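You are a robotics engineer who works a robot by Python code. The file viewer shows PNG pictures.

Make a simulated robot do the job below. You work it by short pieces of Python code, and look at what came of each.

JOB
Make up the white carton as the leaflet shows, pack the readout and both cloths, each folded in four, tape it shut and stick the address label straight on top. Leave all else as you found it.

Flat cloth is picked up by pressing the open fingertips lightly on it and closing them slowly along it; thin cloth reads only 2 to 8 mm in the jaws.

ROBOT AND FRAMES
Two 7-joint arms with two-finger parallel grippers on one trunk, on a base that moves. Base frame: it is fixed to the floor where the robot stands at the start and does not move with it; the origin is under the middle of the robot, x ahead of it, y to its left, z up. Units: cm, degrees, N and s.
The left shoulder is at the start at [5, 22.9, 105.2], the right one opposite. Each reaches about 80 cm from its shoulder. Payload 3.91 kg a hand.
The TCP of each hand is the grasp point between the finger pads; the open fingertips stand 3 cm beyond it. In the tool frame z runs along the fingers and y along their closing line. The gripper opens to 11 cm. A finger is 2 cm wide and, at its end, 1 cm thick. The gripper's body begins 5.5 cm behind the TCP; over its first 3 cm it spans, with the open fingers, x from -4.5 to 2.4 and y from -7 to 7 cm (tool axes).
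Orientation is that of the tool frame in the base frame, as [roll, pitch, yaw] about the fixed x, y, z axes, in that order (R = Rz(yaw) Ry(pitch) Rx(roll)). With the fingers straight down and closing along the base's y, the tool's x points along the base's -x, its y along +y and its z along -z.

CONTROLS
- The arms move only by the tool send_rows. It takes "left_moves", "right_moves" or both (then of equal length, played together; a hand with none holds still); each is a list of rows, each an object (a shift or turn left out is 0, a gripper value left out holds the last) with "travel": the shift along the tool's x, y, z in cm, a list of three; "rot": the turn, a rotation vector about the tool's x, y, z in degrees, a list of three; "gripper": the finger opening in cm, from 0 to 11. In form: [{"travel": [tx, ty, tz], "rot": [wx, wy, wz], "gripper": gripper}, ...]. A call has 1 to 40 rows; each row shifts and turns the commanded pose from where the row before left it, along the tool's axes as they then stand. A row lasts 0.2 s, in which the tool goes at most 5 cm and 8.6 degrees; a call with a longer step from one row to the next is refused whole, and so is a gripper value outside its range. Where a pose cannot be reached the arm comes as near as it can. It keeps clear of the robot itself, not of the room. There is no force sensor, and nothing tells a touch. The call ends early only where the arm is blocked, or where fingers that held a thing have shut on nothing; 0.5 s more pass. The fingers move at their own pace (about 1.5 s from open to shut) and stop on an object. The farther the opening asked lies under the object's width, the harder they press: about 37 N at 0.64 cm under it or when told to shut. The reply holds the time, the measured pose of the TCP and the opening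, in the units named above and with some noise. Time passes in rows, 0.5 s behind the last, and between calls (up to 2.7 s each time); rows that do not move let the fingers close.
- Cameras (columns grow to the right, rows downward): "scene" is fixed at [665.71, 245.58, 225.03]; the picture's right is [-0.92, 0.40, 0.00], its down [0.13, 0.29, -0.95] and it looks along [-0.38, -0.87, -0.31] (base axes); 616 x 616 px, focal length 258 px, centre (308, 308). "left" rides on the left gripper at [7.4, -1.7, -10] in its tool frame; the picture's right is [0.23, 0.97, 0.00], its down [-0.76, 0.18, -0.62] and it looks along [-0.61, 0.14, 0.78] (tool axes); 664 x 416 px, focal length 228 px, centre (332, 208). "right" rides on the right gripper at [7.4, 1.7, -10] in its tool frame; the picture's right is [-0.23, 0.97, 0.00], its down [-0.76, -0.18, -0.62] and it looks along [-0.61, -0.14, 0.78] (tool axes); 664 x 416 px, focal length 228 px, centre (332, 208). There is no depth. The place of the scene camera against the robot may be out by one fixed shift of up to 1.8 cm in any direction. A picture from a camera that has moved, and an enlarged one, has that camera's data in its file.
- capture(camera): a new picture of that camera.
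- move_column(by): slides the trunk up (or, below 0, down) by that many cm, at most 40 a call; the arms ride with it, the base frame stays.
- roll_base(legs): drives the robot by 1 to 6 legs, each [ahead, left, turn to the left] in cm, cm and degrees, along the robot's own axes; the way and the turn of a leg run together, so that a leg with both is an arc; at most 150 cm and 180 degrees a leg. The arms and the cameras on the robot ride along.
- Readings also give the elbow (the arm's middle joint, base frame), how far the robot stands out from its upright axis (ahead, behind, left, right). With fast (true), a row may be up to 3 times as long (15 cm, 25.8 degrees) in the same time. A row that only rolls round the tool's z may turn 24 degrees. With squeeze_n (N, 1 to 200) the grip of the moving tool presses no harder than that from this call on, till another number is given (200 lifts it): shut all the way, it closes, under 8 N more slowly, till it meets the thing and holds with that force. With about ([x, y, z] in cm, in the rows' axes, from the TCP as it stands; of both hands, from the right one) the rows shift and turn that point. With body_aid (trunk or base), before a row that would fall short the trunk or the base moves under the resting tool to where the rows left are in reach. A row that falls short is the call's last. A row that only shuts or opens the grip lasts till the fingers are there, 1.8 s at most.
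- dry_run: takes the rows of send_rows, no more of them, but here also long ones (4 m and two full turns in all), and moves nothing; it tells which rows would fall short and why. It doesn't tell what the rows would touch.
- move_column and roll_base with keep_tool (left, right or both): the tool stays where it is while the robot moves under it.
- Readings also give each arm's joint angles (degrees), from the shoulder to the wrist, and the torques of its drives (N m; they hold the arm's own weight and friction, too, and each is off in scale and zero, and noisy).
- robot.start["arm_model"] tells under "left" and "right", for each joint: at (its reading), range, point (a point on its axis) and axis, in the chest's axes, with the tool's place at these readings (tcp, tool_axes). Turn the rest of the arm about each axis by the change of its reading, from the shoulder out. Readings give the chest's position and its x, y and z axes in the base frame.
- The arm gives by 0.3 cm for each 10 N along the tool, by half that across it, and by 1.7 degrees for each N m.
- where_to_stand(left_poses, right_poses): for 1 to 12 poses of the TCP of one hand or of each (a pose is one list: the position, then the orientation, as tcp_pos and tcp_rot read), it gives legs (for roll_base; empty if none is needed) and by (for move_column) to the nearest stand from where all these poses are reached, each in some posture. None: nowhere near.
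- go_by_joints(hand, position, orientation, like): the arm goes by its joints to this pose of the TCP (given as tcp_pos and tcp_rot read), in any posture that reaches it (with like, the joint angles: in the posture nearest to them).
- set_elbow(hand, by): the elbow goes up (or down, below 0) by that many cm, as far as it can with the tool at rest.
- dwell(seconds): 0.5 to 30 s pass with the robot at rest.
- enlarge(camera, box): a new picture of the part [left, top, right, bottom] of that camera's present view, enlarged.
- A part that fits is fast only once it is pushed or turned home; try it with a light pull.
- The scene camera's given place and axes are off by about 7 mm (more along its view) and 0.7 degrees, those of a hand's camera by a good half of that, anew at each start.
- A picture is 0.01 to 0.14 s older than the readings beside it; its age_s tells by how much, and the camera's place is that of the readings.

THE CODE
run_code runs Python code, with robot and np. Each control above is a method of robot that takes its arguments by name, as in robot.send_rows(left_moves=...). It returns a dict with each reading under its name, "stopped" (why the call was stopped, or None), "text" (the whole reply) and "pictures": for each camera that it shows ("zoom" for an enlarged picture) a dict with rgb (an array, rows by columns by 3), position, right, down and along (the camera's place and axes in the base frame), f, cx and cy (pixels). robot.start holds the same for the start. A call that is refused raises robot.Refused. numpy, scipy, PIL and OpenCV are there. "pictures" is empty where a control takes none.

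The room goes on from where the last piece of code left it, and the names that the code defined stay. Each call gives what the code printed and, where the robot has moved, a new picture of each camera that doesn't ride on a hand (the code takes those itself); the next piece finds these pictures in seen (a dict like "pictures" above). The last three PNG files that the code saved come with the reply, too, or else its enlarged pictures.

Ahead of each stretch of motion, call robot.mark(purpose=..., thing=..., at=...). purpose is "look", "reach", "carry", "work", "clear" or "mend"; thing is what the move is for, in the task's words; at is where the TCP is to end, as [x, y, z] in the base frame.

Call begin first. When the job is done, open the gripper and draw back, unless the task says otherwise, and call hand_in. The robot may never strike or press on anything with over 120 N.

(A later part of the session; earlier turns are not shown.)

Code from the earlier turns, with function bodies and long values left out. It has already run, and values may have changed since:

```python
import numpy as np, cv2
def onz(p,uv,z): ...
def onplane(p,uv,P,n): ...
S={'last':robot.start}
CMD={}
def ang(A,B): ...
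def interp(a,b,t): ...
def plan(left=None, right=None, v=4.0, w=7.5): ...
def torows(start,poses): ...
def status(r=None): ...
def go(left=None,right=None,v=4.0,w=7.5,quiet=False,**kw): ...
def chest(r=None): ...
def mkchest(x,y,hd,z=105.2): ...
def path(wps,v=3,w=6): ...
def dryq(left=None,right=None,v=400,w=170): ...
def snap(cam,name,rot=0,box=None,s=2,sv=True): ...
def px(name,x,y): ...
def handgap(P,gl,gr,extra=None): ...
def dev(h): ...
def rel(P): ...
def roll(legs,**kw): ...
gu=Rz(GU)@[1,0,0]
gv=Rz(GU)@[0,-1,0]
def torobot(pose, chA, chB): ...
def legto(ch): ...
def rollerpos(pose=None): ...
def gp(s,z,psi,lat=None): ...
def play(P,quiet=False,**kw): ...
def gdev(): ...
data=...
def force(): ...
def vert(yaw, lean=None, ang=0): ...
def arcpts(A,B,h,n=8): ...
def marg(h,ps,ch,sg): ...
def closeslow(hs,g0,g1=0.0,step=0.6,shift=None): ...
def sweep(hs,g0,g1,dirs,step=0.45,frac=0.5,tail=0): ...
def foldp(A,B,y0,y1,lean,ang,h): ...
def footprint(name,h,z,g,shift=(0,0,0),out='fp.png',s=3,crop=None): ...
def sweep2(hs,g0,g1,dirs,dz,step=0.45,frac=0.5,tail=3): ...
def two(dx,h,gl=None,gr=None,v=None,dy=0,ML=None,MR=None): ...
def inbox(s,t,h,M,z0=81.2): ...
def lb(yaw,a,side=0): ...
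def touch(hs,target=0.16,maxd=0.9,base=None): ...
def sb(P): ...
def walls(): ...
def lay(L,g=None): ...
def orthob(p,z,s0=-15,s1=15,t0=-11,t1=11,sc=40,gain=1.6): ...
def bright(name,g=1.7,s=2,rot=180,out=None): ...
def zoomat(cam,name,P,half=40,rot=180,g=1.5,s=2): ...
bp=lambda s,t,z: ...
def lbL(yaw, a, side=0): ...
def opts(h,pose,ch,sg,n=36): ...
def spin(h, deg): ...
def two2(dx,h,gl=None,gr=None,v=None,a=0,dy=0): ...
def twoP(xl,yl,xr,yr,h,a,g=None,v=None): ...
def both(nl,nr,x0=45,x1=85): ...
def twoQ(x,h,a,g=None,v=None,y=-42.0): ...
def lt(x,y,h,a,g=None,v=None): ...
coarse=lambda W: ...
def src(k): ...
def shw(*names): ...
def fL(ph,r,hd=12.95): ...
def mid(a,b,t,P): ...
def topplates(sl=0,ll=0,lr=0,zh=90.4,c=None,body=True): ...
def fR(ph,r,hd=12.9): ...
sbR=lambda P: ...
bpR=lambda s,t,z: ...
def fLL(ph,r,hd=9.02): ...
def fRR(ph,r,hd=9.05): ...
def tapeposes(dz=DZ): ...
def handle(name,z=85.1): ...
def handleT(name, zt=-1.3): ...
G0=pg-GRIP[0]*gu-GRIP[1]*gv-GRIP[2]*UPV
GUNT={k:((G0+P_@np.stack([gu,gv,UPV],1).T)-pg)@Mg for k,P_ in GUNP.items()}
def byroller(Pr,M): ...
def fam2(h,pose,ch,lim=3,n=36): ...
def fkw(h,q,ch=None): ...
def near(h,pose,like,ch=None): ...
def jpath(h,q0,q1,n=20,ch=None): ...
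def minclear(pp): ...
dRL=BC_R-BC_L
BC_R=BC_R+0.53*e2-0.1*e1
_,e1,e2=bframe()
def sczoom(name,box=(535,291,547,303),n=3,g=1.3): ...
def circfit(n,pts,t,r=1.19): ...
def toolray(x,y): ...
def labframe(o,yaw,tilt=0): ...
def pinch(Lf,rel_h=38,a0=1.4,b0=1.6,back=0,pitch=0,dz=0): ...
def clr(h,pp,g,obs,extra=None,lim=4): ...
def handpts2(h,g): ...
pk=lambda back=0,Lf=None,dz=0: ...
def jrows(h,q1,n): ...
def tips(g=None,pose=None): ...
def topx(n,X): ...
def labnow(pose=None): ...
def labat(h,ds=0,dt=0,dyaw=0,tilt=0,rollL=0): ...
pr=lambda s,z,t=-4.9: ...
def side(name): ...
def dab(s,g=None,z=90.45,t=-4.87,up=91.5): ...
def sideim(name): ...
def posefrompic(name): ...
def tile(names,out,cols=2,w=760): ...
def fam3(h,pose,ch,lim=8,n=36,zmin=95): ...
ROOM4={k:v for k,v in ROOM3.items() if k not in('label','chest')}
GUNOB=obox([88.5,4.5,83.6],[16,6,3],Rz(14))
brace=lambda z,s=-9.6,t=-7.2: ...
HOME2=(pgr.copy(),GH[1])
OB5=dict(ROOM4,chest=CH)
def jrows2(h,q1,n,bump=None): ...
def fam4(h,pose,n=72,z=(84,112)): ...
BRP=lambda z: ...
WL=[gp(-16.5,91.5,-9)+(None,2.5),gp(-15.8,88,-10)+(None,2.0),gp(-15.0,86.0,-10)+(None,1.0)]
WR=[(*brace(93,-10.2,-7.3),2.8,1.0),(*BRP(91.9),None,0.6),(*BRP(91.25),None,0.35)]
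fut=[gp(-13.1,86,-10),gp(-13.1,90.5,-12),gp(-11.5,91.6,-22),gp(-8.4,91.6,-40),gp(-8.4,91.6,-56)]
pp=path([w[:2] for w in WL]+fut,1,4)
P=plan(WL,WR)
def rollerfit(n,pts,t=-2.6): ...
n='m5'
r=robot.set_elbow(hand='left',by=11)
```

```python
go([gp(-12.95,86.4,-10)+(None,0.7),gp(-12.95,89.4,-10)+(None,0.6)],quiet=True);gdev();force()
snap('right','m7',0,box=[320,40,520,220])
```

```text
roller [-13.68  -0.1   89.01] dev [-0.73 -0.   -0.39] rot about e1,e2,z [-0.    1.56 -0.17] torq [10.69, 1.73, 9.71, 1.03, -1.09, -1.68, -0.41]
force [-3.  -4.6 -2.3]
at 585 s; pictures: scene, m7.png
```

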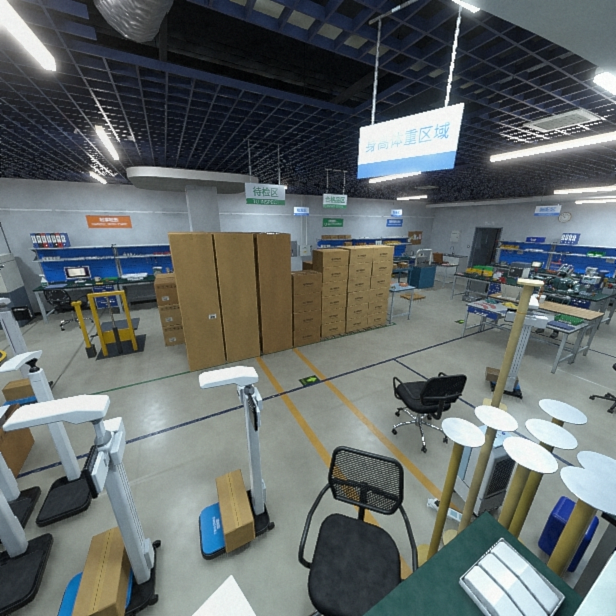

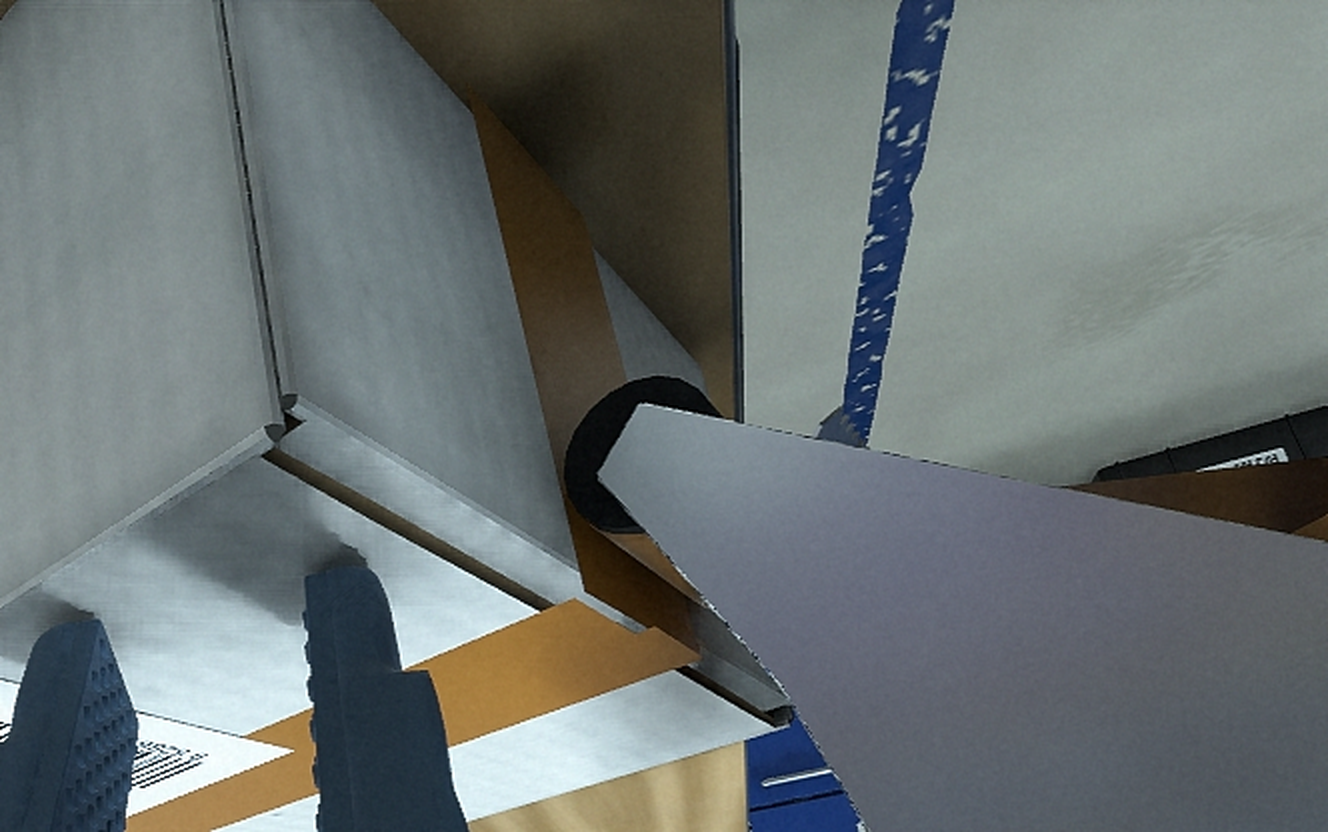

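```python
W=[gp(-13.1,90.5,-10)+(None,0.7),gp(-13.05,91.4,-11)+(None,0.6),gp(-12.6,92.05,-12)+(None,0.6),gp(-11.8,92.15,-14)+(None,0.6)]
W2=[gp(-11.0,91.7,-18)+(None,0.7),gp(-8.8,91.55,-38)+(None,2.0)]
dryq(coarse(W+W2)+[gp(-8.4,91.6,-56)+(None,)])
robot.mark(purpose='mend',thing='tape, over the near edge onto the top',at=[float(x) for x in W2[-1][0]])
go(W,quiet=True);gdev()
d=rel(rollerpos())-rel(rollerpos(CMD['left']))
if d[0]>-0.9:
    go(W2,w=4.5);gdev();force()
snap('right','m8',0,box=[300,90,500,260])
```

```text
DRY: every row is in reach
roller [-11.74  -0.11  92.13] dev [ 0.06 -0.01 -0.02] rot about e1,e2,z [-0.07 -0.16 -0.09] torq [9.42, -1.19, 8.19, 1.64, -0.42, -1.31, 0.12]
left [ 41.31 -21.   105.33] [-61.4 -43.  162.8] open 2.18 | off cmd [-0.3  -0.11  0.32] 2.0 | q [79.0, 26.5, -99.9, 105.3, -113.5, -32.4, -32.8] elbow [33.9, 25.41, 105.09]
right [ 57.9  -23.9   94.13] [-179.4   35.2  -99.7] open 2.82 | off cmd [-0.03  0.08  0.42] 0.5 | q [109.7, 34.9, -126.0, 77.2, -34.8, 49.9, 116.4] elbow [31.09, -48.89, 118.59]
t 588.1 base [0.92, -9.67, -0.0] chest [0.76, -9.54, 110.86] stopped None
roller [-8.68 -0.19 92.41] dev [ 0.12 -0.09  0.86] rot about e1,e2,z [-0.14 -1.95 -0.27] torq [6.66, 1.48, 4.52, -0.31, 1.16, -0.21, 0.63]
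force [-4.4 -1.6  9.2]
at 588 s; pictures: scene, m8.png
```

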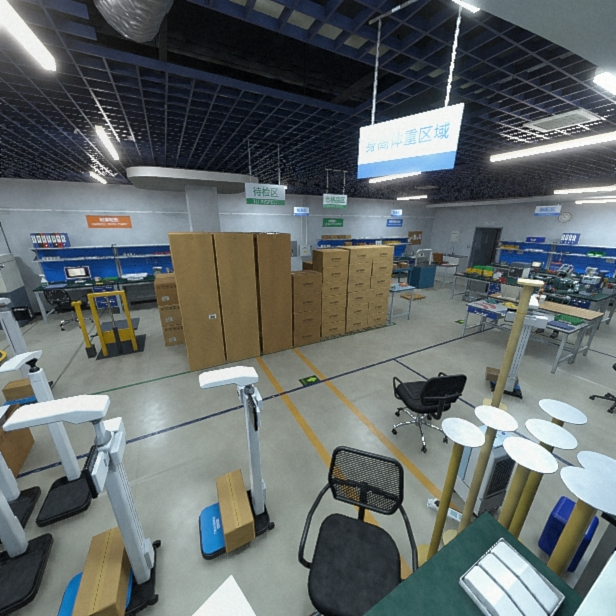

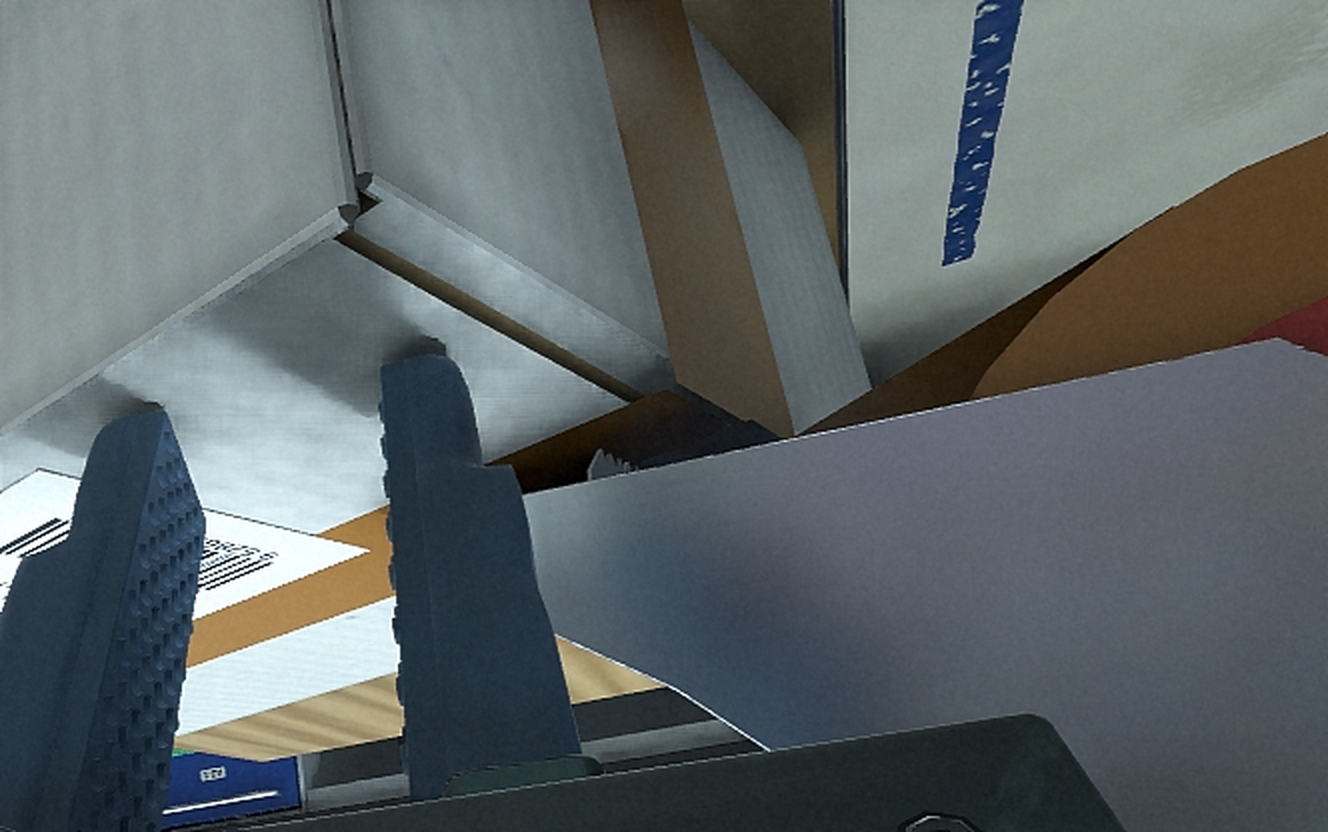

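```python
n='m8';a=np.array([sbR(onplane(*px(n,*q),BC_R-2.9*e2,e2))[[0,2]] for q in((526,493),(1275,338))]);print(a,np.degrees(np.arctan2(*(a[1]-a[0]))).round(1),'blade',sbR(onplane(*px(n,600,450),BC_R-2.5*e2,e2)))
CUT=[gp(-8.6,91.8,-47)+(None,1),gp(-8.5,91.9,-55)+(None,1)]
robot.mark(purpose='mend',thing='tape, cutting it with the blade',at=[float(x) for x in CUT[-1][0]])
go(CUT,w=4.5);gdev();force()
snap('right','m9',0,box=[300,90,500,260])
```

```text
[[-11.25  91.98]
 [-20.2   93.38]] -81.1 blade [-12.43  -2.5   91.6 ]
left [ 38.66 -22.08 100.46] [-73.6 -29.  170.1] open 2.18 | off cmd [-0.21 -0.1   0.25] 2.1 | q [78.4, 24.8, -104.8, 104.7, -121.2, -31.3, -44.5] elbow [34.11, 24.61, 104.51]
right [ 57.9  -23.9   94.13] [-179.5   35.2  -99.7] open 2.82 | off cmd [-0.03  0.08  0.42] 0.5 | q [109.8, 34.9, -126.0, 77.2, -34.8, 49.9, 116.4] elbow [30.98, -48.9, 118.6]
t 589.7 base [0.92, -9.67, -0.0] chest [0.77, -9.54, 110.83] stopped None
roller [-8.45 -0.19 92.83] dev [ 0.05 -0.09  0.93] rot about e1,e2,z [ 0.   -2.04 -0.23] torq [7.18, 0.98, 5.14, 0.26, 1.04, -0.53, 0.75]
force [-3.6 -2.4  7.2]
at 590 s; pictures: scene, m9.png
```

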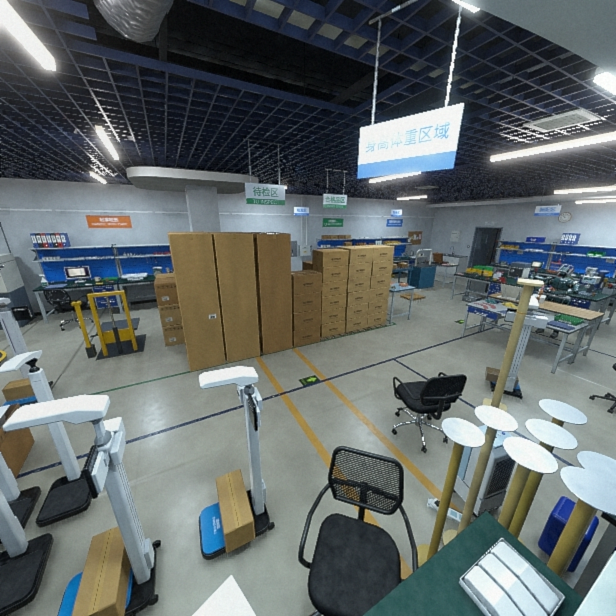

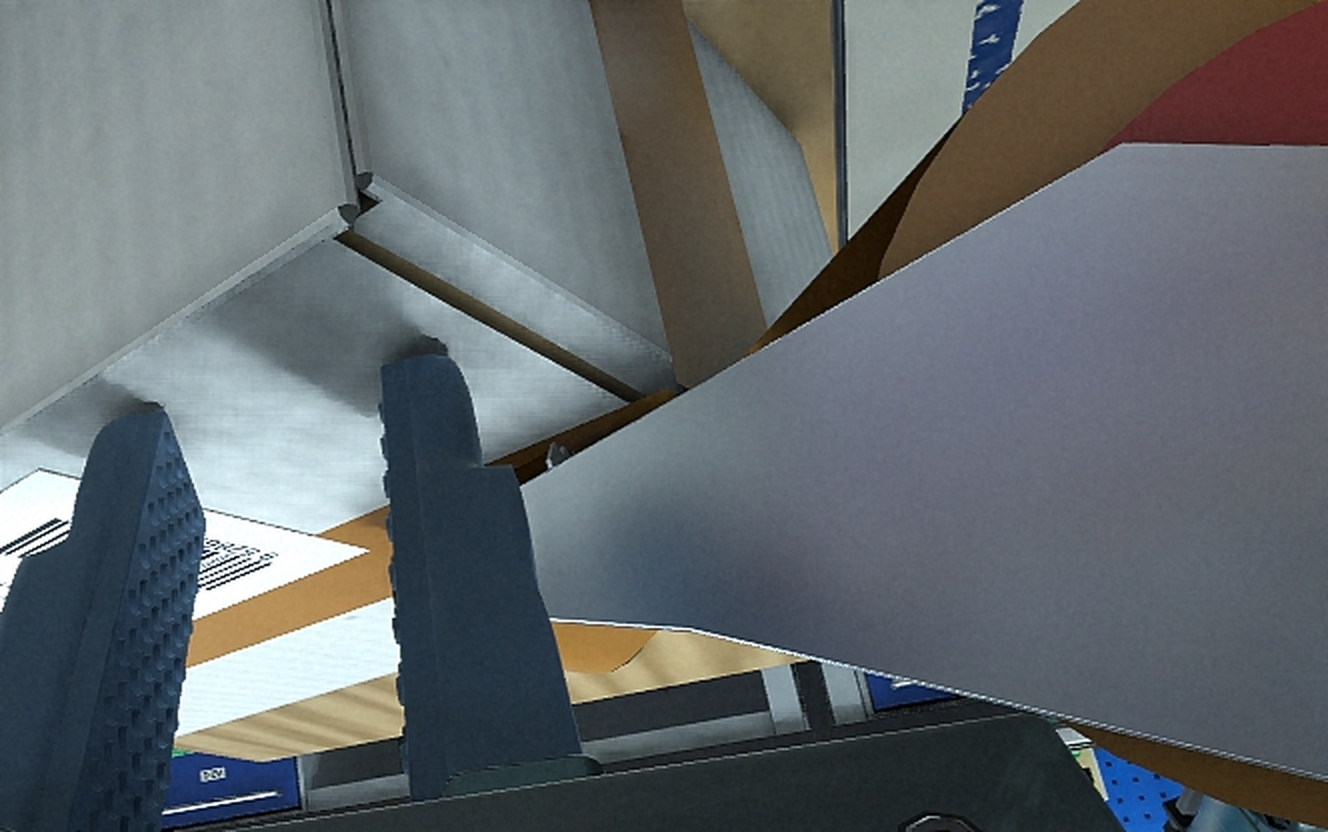

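```python
W=[gp(-8.7,93.6,-53)+(None,1.2),gp(-12.3,95.0,-38,0.5)+(None,2.0)]
robot.mark(purpose='clear',thing='tape gun, off the carton',at=[float(x) for x in W[-1][0]])
go(W,w=6);gdev()
snap('right','m10',0,box=[300,90,520,280])
```

```text
left [ 38.04 -21.57 108.4 ] [-59.6 -44.9 161.6] open 2.18 | off cmd [-0.1   0.06 -0.06] 0.4 | q [75.3, 27.5, -92.1, 113.9, -103.0, -23.8, -43.6] elbow [33.28, 25.9, 103.52]
right [ 57.91 -23.9   94.13] [-179.6   35.2  -99.7] open 2.82 | off cmd [-0.02  0.08  0.42] 0.4 | q [109.8, 34.9, -126.0, 77.2, -34.8, 50.1, 116.4] elbow [30.98, -48.9, 118.6]
t 591.1 base [0.92, -9.67, -0.0] chest [0.83, -9.53, 110.83] stopped None
roller [-12.45   0.54  94.85] dev [-0.15  0.04 -0.15] rot about e1,e2,z [ 0.06  0.34 -0.22] torq [8.72, -0.49, 8.59, 1.65, -0.69, -1.73, 0.05]
at 591 s; pictures: scene, m10.png
```

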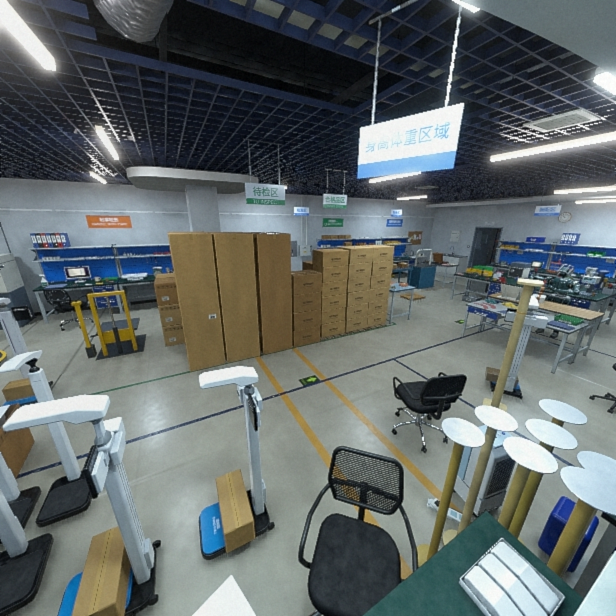

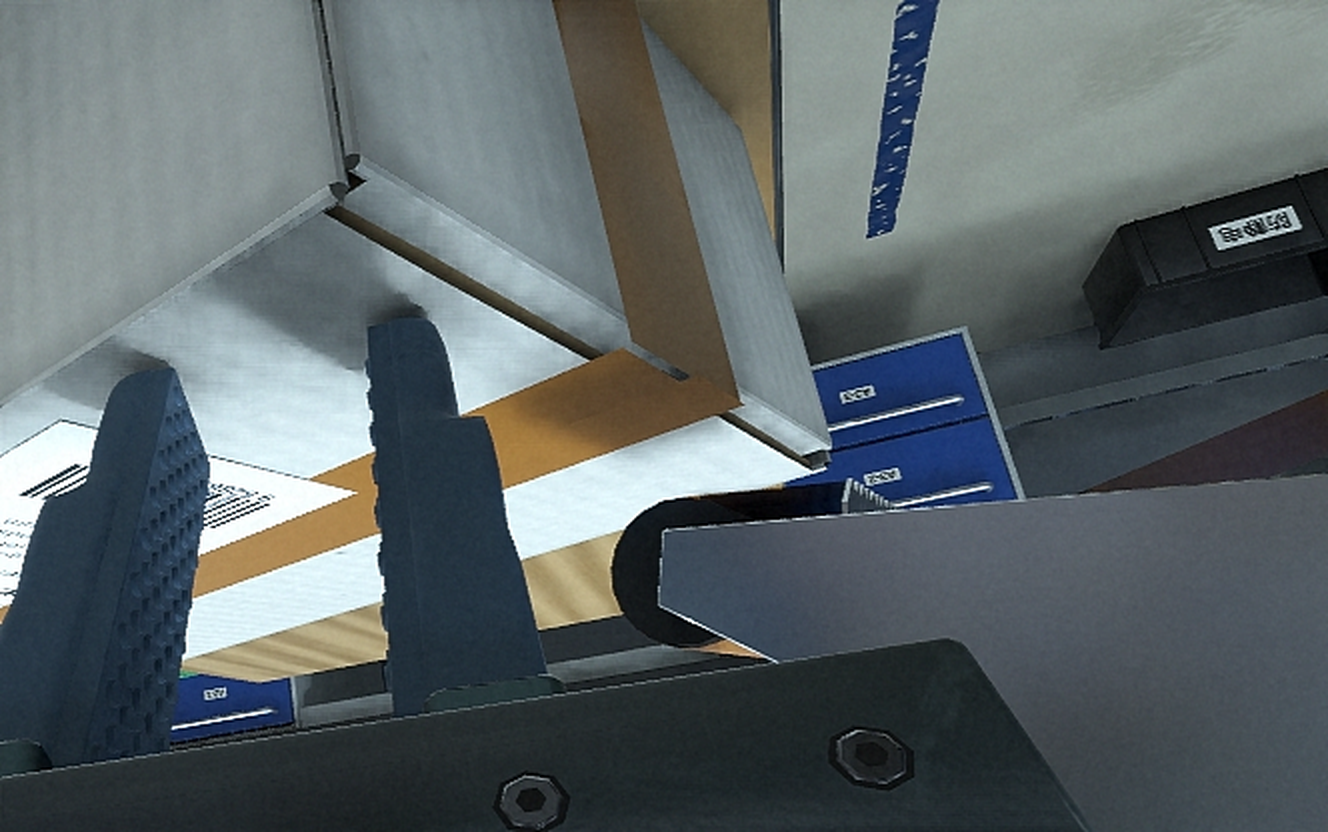

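```python
chA=chest();chL=mkchest(23.1,-9.5,0,chA[0][2])
hov=(HOME2[0]+np.array([-3,5,17]),HOME2[1]);hovA=torobot(hov,chA,chL)
ql2=near('left',hovA,[103,22,-105,56,-94,71,50])[0];print(ql2.round())
for bump in([8,0,0,0,0,0,0],[12,0,0,0,0,0,0],[14,6,0,0,0,0,0]):
    WL=jrows2('left',ql2,20,bump)
    print([sb(rollerpos(x[:2])).round().tolist() for x in WL[1::3]],max(ang(a[1],b[1]) for a,b in zip(WL,WL[1:])),max(np.linalg.norm(a[0]-b[0]) for a,b in zip(WL,WL[1:])));clr('left',WL,2.2,OB5,GUNT,6)
rr=(np.array([43,-35,101.]),vert(-75,-110,38))
R0=CMD['right'];up=(R0[0]+np.array([-0.3,-1.2,2.5]),R0[1])
WR=[(*interp(R0,up,0.4),None),(*up,8.0)]+[(*interp(up,rr,k/9),None) for k in range(1,10)]
clr('right',WR[1:],8,OB5,None,5);clr('right',path([rr,torobot(rr,chL,chA)]),8,ROOM4,None,8)
```

```text
[ 104.   21. -105.   56.  -94.   71.   50.]
[[-9.0, 2.0, 93.0], [-3.0, 6.0, 91.0], [0.0, 12.0, 92.0], [1.0, 19.0, 93.0], [-1.0, 24.0, 95.0], [-4.0, 26.0, 97.0], [-7.0, 26.0, 100.0]] 8.907139813582369 2.776717842508184
left {'roller-box': (-2.1, 5), 'roll-box': (-0.6, 5), 'blade-box': (-1.4, 5), 'plate-box': (-0.9, 6)} of 20
[[-8.0, 1.0, 94.0], [-3.0, 6.0, 94.0], [1.0, 12.0, 95.0], [2.0, 18.0, 97.0], [-0.0, 23.0, 98.0], [-4.0, 26.0, 99.0], [-7.0, 26.0, 100.0]] 9.132746635664457 2.785008268929333
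left {'roller-box': (0.7, 3), 'roll-box': (1.7, 4), 'blade-box': (1.3, 3), 'plate-box': (1.9, 3)} of 20
[[-7.0, 3.0, 94.0], [1.0, 9.0, 95.0], [5.0, 16.0, 97.0], [5.0, 23.0, 99.0], [2.0, 27.0, 99.0], [-3.0, 28.0, 100.0], [-7.0, 26.0, 100.0]] 8.46438575776511 3.279781900033788
left {'roller-box': (1.6, 2), 'roll-box': (2.4, 3), 'blade-box': (2.1, 2), 'plate-box': (2.7, 2)} of 20
right {'finger-box': (2.5, 0)} of 10
right all clear of 9
at 591 s; pictures: none, as the robot has not moved
```

```python
A_=gp(-14,100,-20,5)
qA,EA,mA=near('left',A_,[92,33,-98,122,-80,-32,-42]);print(qA.round(),EA.round(),round(mA))
bump=np.array([11,2,0,0,0,0,0.]);n_=17
J=[fkw('left',qA*(1-t)+ql2*t+bump*np.sin(np.pi*t)) for t in np.linspace(0,1,n_+1)]
L0=CMD['left'];WL=[(*interp(L0,J[0][:2],k/4),None) for k in range(1,5)]+[(x[0],x[1],None) for x in J[1:]]
print([sb(rollerpos(x[:2])).round().tolist() for x in WL[::2]],max(ang(a[1],b[1]) for a,b in zip(WL,WL[1:])))
w=clr('left',WL[2:],2.2,OB5,GUNT,6)
P=plan(WL,WR,v=5,w=8.55);print(len(P['left']));g_=handgap({'left':[(p+dRL,M) for p,M,_ in P['left']],'right':P['right']},2.2,4,GUNT)
ext=[torobot(x,chA,chL)+(None,) for x in((HOME2[0]+[0,1.2,5],HOME2[1]),HOME2)]
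P2=plan(WL+ext,WR,400,170)
r=robot.dry_run(**{h+'_moves':torows(CMD[h],P2[h]) for h in P2});print(r['text'])
if 'every row' in r['text'] and min([v[0] for v in w.values()]+[9])>3.5 and g_[0]>1.5:
    robot.mark(purpose='carry',thing='tape gun, back to its place',at=[float(x) for x in HOME2[0]])
    play(P);gdev()
    snap('right','m11',rot=180);snap('left','m11l',rot=0,sv=False);handleT('m11l')
```

```text
[ 92.  37. -95. 123. -77. -30. -38.] [ 32.  30. 112.] 21
[[-13.0, 2.0, 96.0], [-13.0, 4.0, 99.0], [-12.0, 5.0, 100.0], [-8.0, 7.0, 99.0], [-4.0, 11.0, 99.0], [-2.0, 15.0, 100.0], [-1.0, 19.0, 100.0], [-1.0, 23.0, 100.0], [-3.0, 25.0, 100.0], [-5.0, 26.0, 100.0], [-7.0, 26.0, 100.0]] 10.351329062577225
left all clear of 19
29
hand to hand (3.9, 0)
every row is in reach
left [ 69.42   9.87 100.7 ] [-179.8  -27.2   13.6] open 2.18 | off cmd [ 0.05 -0.01 -0.06] 0.3 | q [111.9, 17.3, -123.9, 55.8, -78.1, 62.5, 49.8] elbow [34.21, 21.01, 121.08]
right [ 42.96 -34.94 100.92] [-155.6   30.3  -68.1] open 8.01 | off cmd [-0.04  0.06 -0.08] 0.3 | q [126.5, 76.6, -121.5, 115.2, -57.6, 59.4, 104.8] elbow [13.59, -62.21, 115.29]
t 597.4 base [0.92, -9.67, -0.0] chest [0.89, -9.53, 110.89] stopped None
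roller [-6.66 25.73 99.92] dev [ 0.04 -0.03 -0.11] rot about e1,e2,z [ 0.16 -0.2   0.02] torq [13.55, 0.16, 5.32, -2.19, -0.55, -0.43, 0.15]
m11l [(-0.1, 2.1), (-0.09, 2.12), (-0.07, 2.1)] far end 8.8
at 597 s; pictures: scene, m11.png
```

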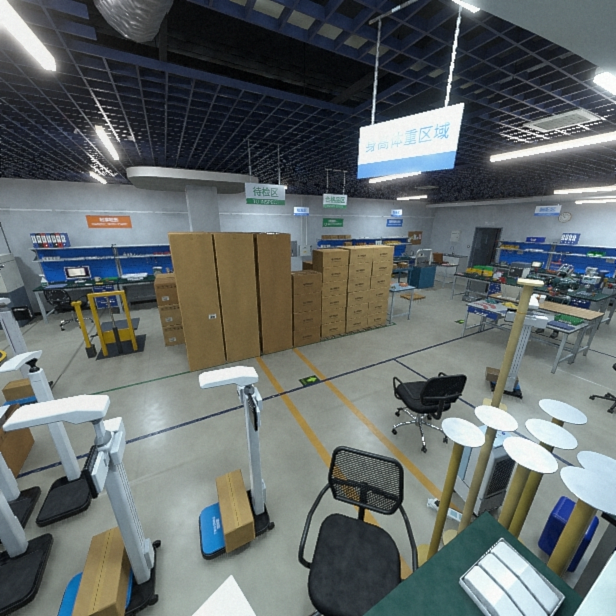

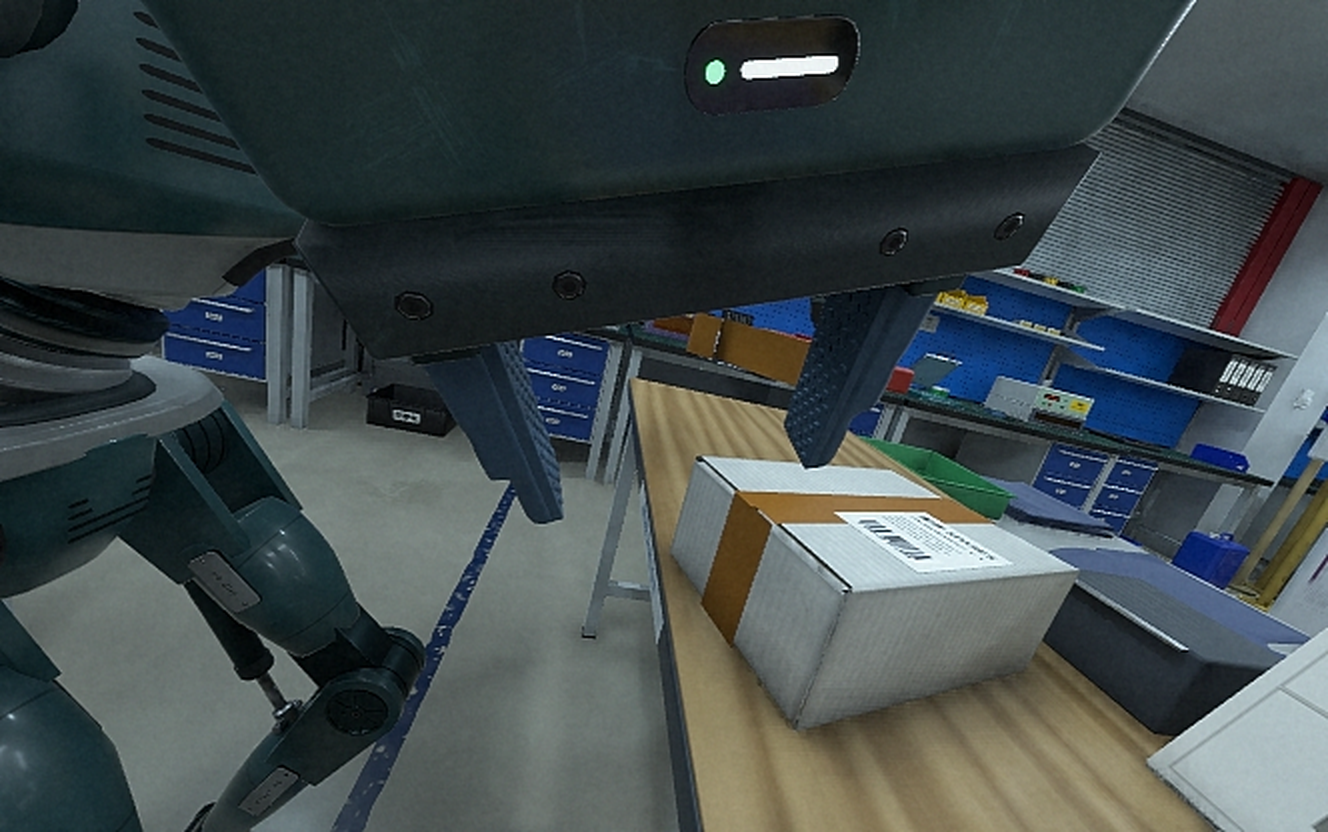

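```python
robot.mark(purpose='carry',thing='tape gun, back to its place',at=[float(x) for x in HOME2[0]])
roll([legto(chL)])
Hd=(HOME2[0]+[0.1,0.15,0],HOME2[1])
W=[(Hd[0]+np.array([0,1.5,5]),Hd[1],None),(Hd[0]+[0,0.3,1.0],Hd[1],None,2.0),(*Hd,None,0.8)]
P=plan(W);clr('left',P['left'],2.2,ROOM4,GUNT,3.5)
r=robot.dry_run(left_moves=torows(CMD['left'],P['left']));print(r['text'])
if 'every row' in r['text']:
    play(P);print(S['last']['left_joint torques'])
    snap('left','m12',0);handleT('m12');snap('right','m12r',180)
```

```text
left [ 91.48   9.86 100.72] [-179.9  -27.2   13.6] open 2.18 | off cmd [0. 0. 0.] 0.0 | q [112.0, 17.3, -124.0, 55.8, -78.0, 62.4, 49.7] elbow [56.2, 21.01, 121.1]
right [ 65.   -34.93 100.85] [-155.6   30.3  -68.1] open 8.01 | off cmd [0. 0. 0.] 0.0 | q [126.4, 76.6, -121.5, 115.3, -57.7, 59.4, 104.8] elbow [35.59, -62.22, 115.29]
t 599.4 base [22.81, -9.67, -0.0] chest [22.97, -9.55, 110.89] stopped None
left {'finger-table': (-0.2, 8), 'roller-table': (-0.3, 8), 'roller-box': (1.7, 8), 'roll-table': (-0.3, 8), 'blade-table': (-0.3, 8), 'blade-box': (2.1, 8), 'plate-table': (-0.6, 8), 'plate-box': (3.2, 8), 'handle-table': (0.5, 8)} of 9
every row is in reach
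left [94.78  5.01 83.77] [-179.9  -27.1   13.6] open 2.18 | off cmd [ 0.06 -0.06  0.05] 0.1 | q [87.7, 1.3, -123.7, 27.6, -80.2, 52.3, 45.5] elbow [58.91, 12.4, 108.5]
right [ 65.03 -34.93 100.88] [-155.6   30.3  -68.1] open 8.01 | off cmd [0.03 0.   0.03] 0.0 | q [126.5, 76.6, -121.5, 115.2, -57.7, 59.4, 104.8] elbow [35.7, -62.19, 115.29]
t 601.6 base [22.86, -9.67, -0.0] chest [22.99, -9.55, 110.89] stopped None
[13.99, 0.27, 3.27, -2.79, -0.64, -0.41, 0.14]
m12 [(-0.11, 2.12), (-0.09, 2.12), (-0.07, 2.1)] far end 8.8
at 602 s; pictures: scene, m12.png, m12r.png
```

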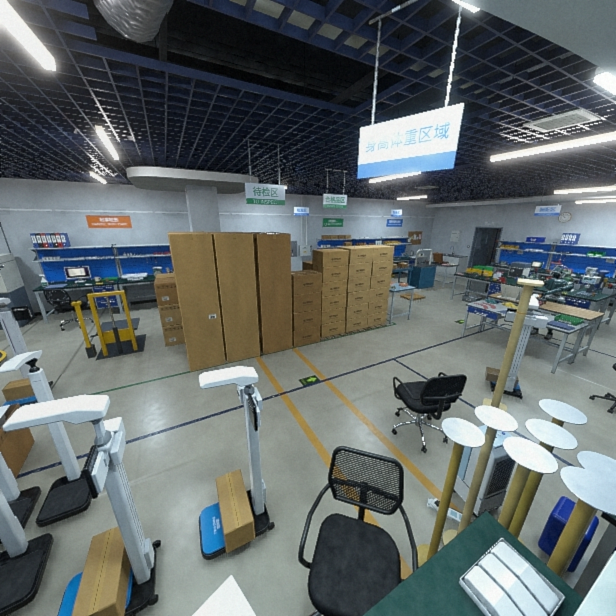

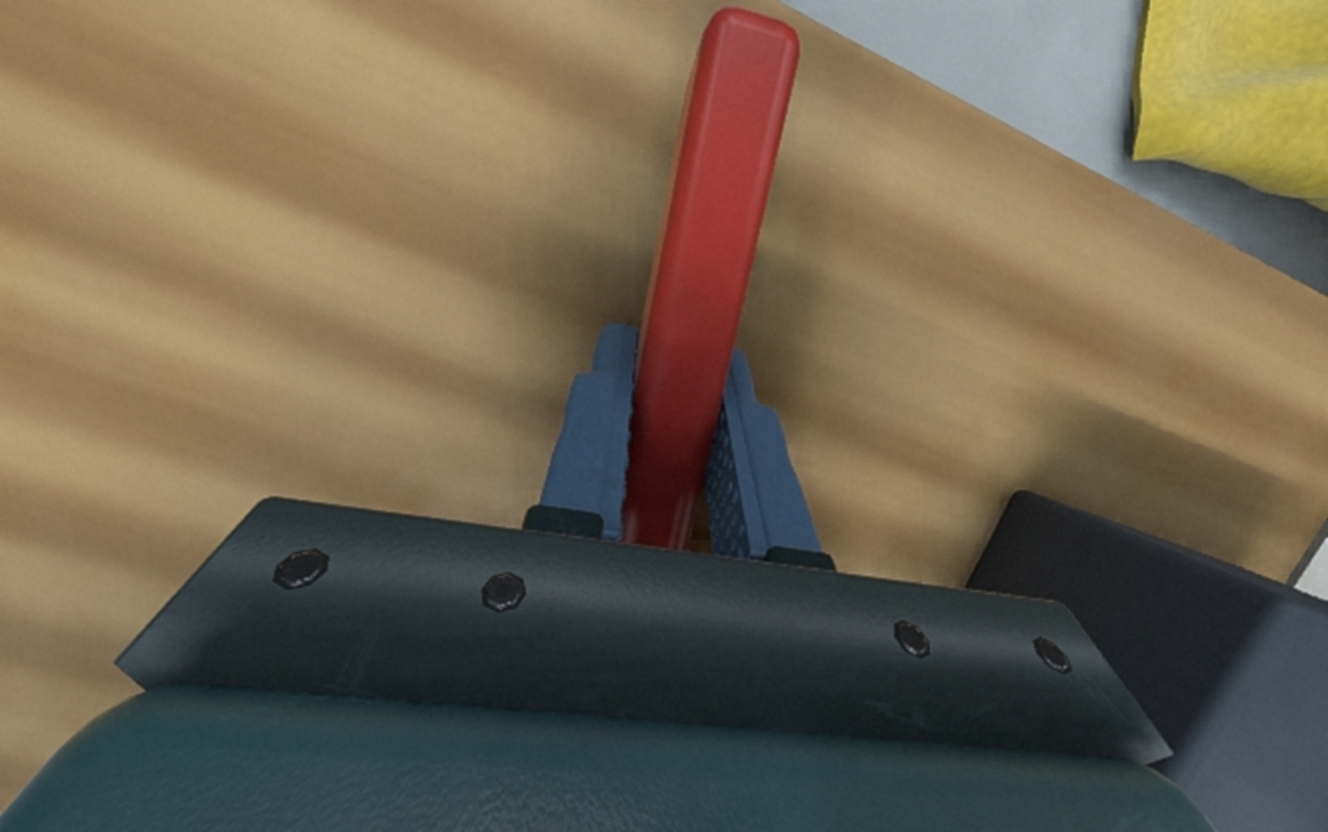

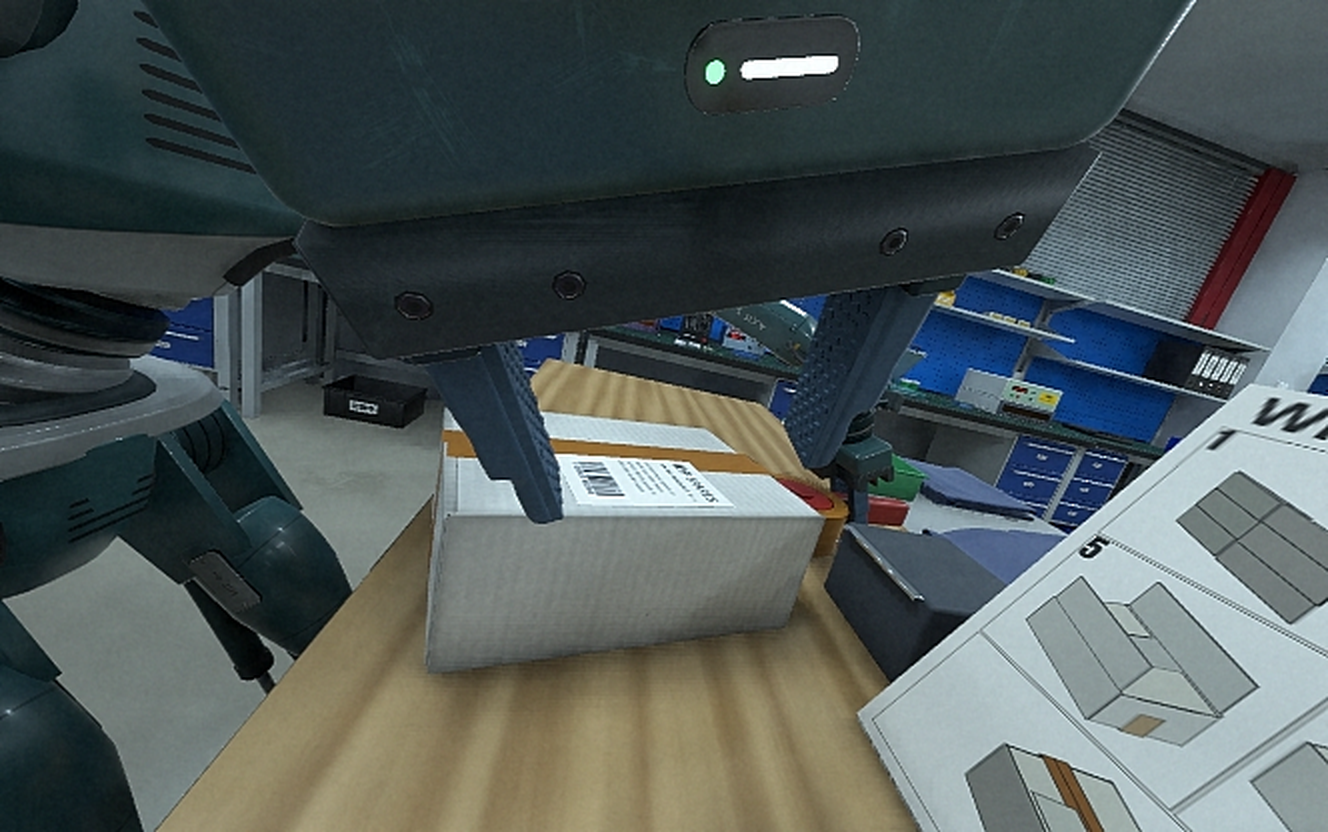

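```python
h0=(Hd[0]-[0,0,0.12],Hd[1])
lookL=(np.array([83,-3,104.]),vert(15,195,20))
W=[(*h0,None),(*h0,5.5),(*h0,None),(*h0,None),(*h0,None),(h0[0]+[-1.5,-0.3,6.5],h0[1],None,2.5),(*lookL,8.0)]
P=plan(W);clr('left',P['left'][7:],5.5,dict(ROOM4,gun=GUNOB),None,3)
r=robot.dry_run(left_moves=torows(CMD['left'],P['left']));print(r['text'])
if 'every row' in r['text']:
    robot.mark(purpose='clear',thing='tape gun',at=[float(x) for x in lookL[0]])
    play(P)
    snap('left','m13',0);sczoom('m13s',box=(536,290,552,306))
```

```text
left {'finger-gun': (0.4, 0)} of 6
every row is in reach
left [ 82.96  -3.09 104.05] [-179.9  -20.    14.8] open 7.99 | off cmd [-0.04 -0.09  0.05] 0.2 | q [119.0, 8.6, -119.2, 66.8, -72.5, 73.1, 66.9] elbow [55.5, 16.29, 125.11]
right [ 65.01 -34.92 100.88] [-155.6   30.3  -68.1] open 8.01 | off cmd [0.01 0.01 0.03] 0.0 | q [126.4, 76.6, -121.5, 115.3, -57.7, 59.3, 104.7] elbow [35.69, -62.19, 115.41]
t 605.1 base [22.86, -9.67, -0.0] chest [22.95, -9.52, 110.98] stopped None
at 605 s; pictures: scene, m13.png, m13s.png
```

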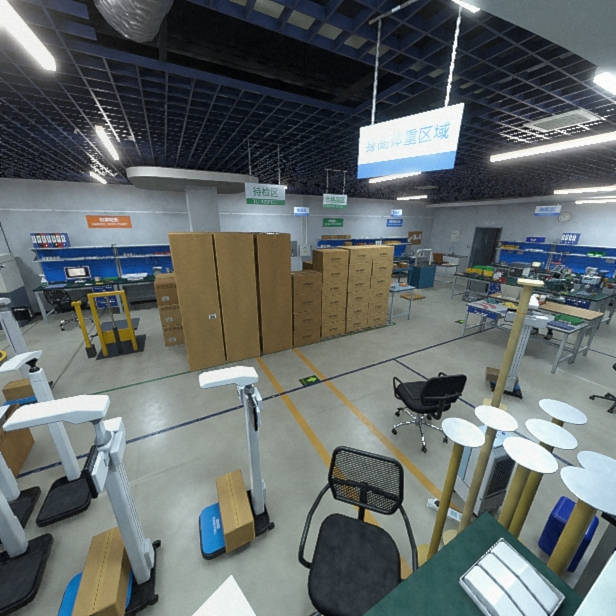

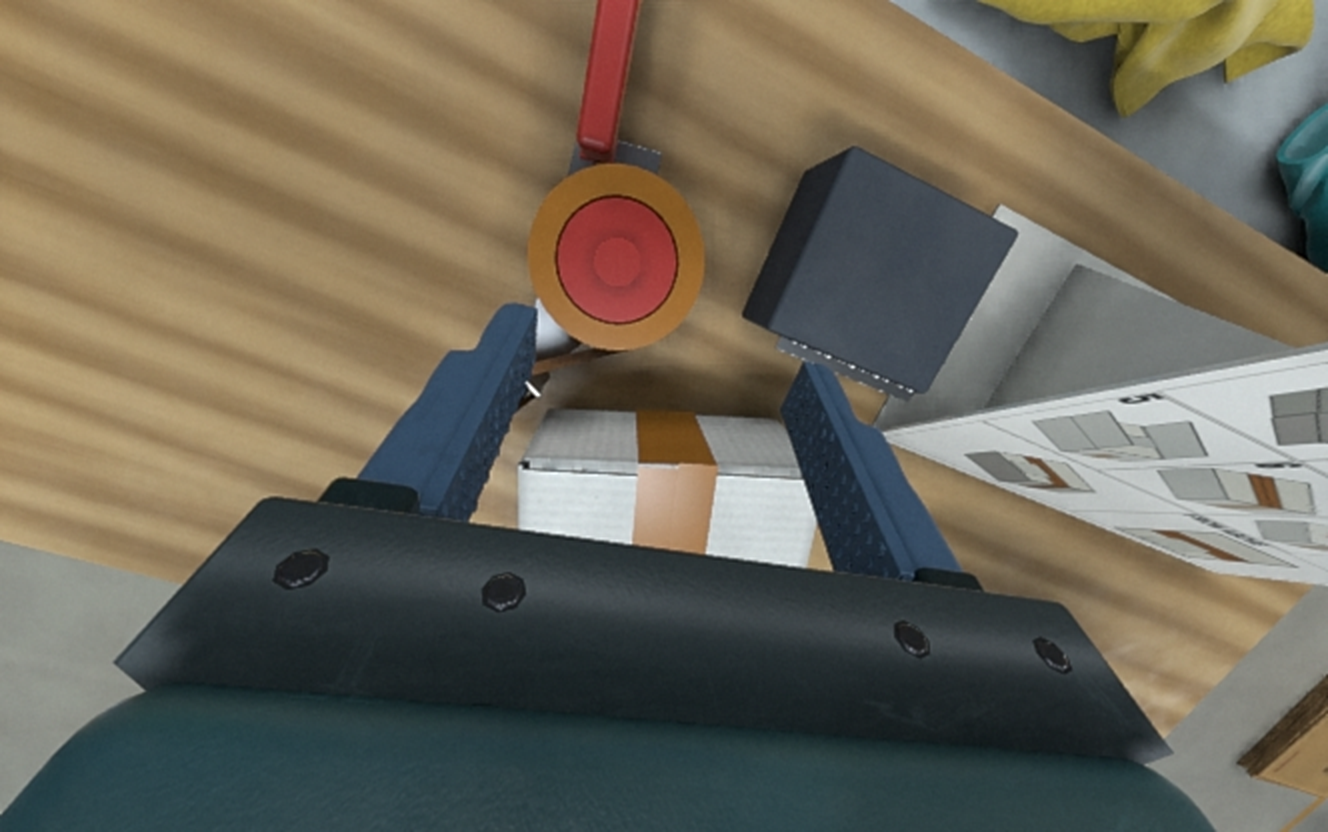

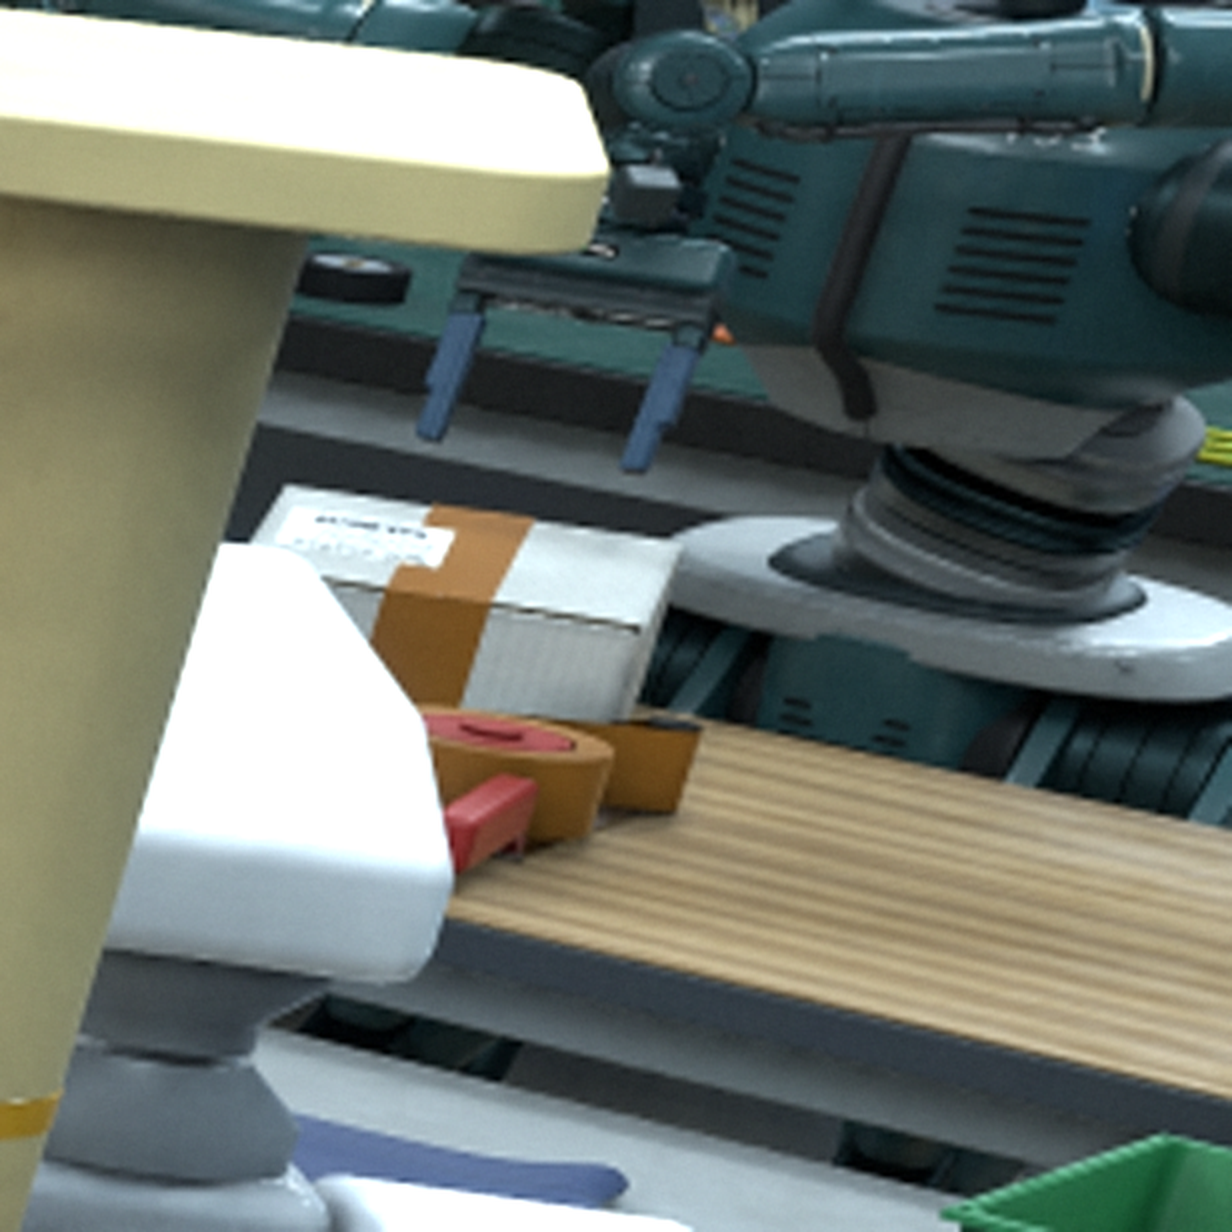

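```python
print('roll centre now',onz(*px('m13',617,262),86.0),'at first',G0+10.43*gu+5.89*gv)
robot.mark(purpose='clear',thing='white carton',at=[61.0,-3.0,104.0])
roll([[-22,0,0]])
snap('left','m14',0);snap('right','m14r',180)
```

```text
roll centre now [85.9   0.13 86.  ] at first [85.91  0.88 83.18]
left [ 61.07  -3.08 104.07] [-179.9  -20.    14.7] open 7.99 | off cmd [0. 0. 0.] 0.0 | q [119.0, 8.7, -119.2, 66.8, -72.5, 73.1, 66.8] elbow [33.61, 16.3, 125.1]
right [ 43.07 -34.97 100.95] [-155.5   30.3  -68.1] open 8.01 | off cmd [0. 0. 0.] 0.0 | q [126.4, 76.6, -121.5, 115.3, -57.7, 59.2, 104.7] elbow [13.69, -62.18, 115.4]
t 607.0 base [1.25, -9.48, -0.0] chest [1.05, -9.54, 110.98] stopped None
at 607 s; pictures: scene, m14.png, m14r.png
```

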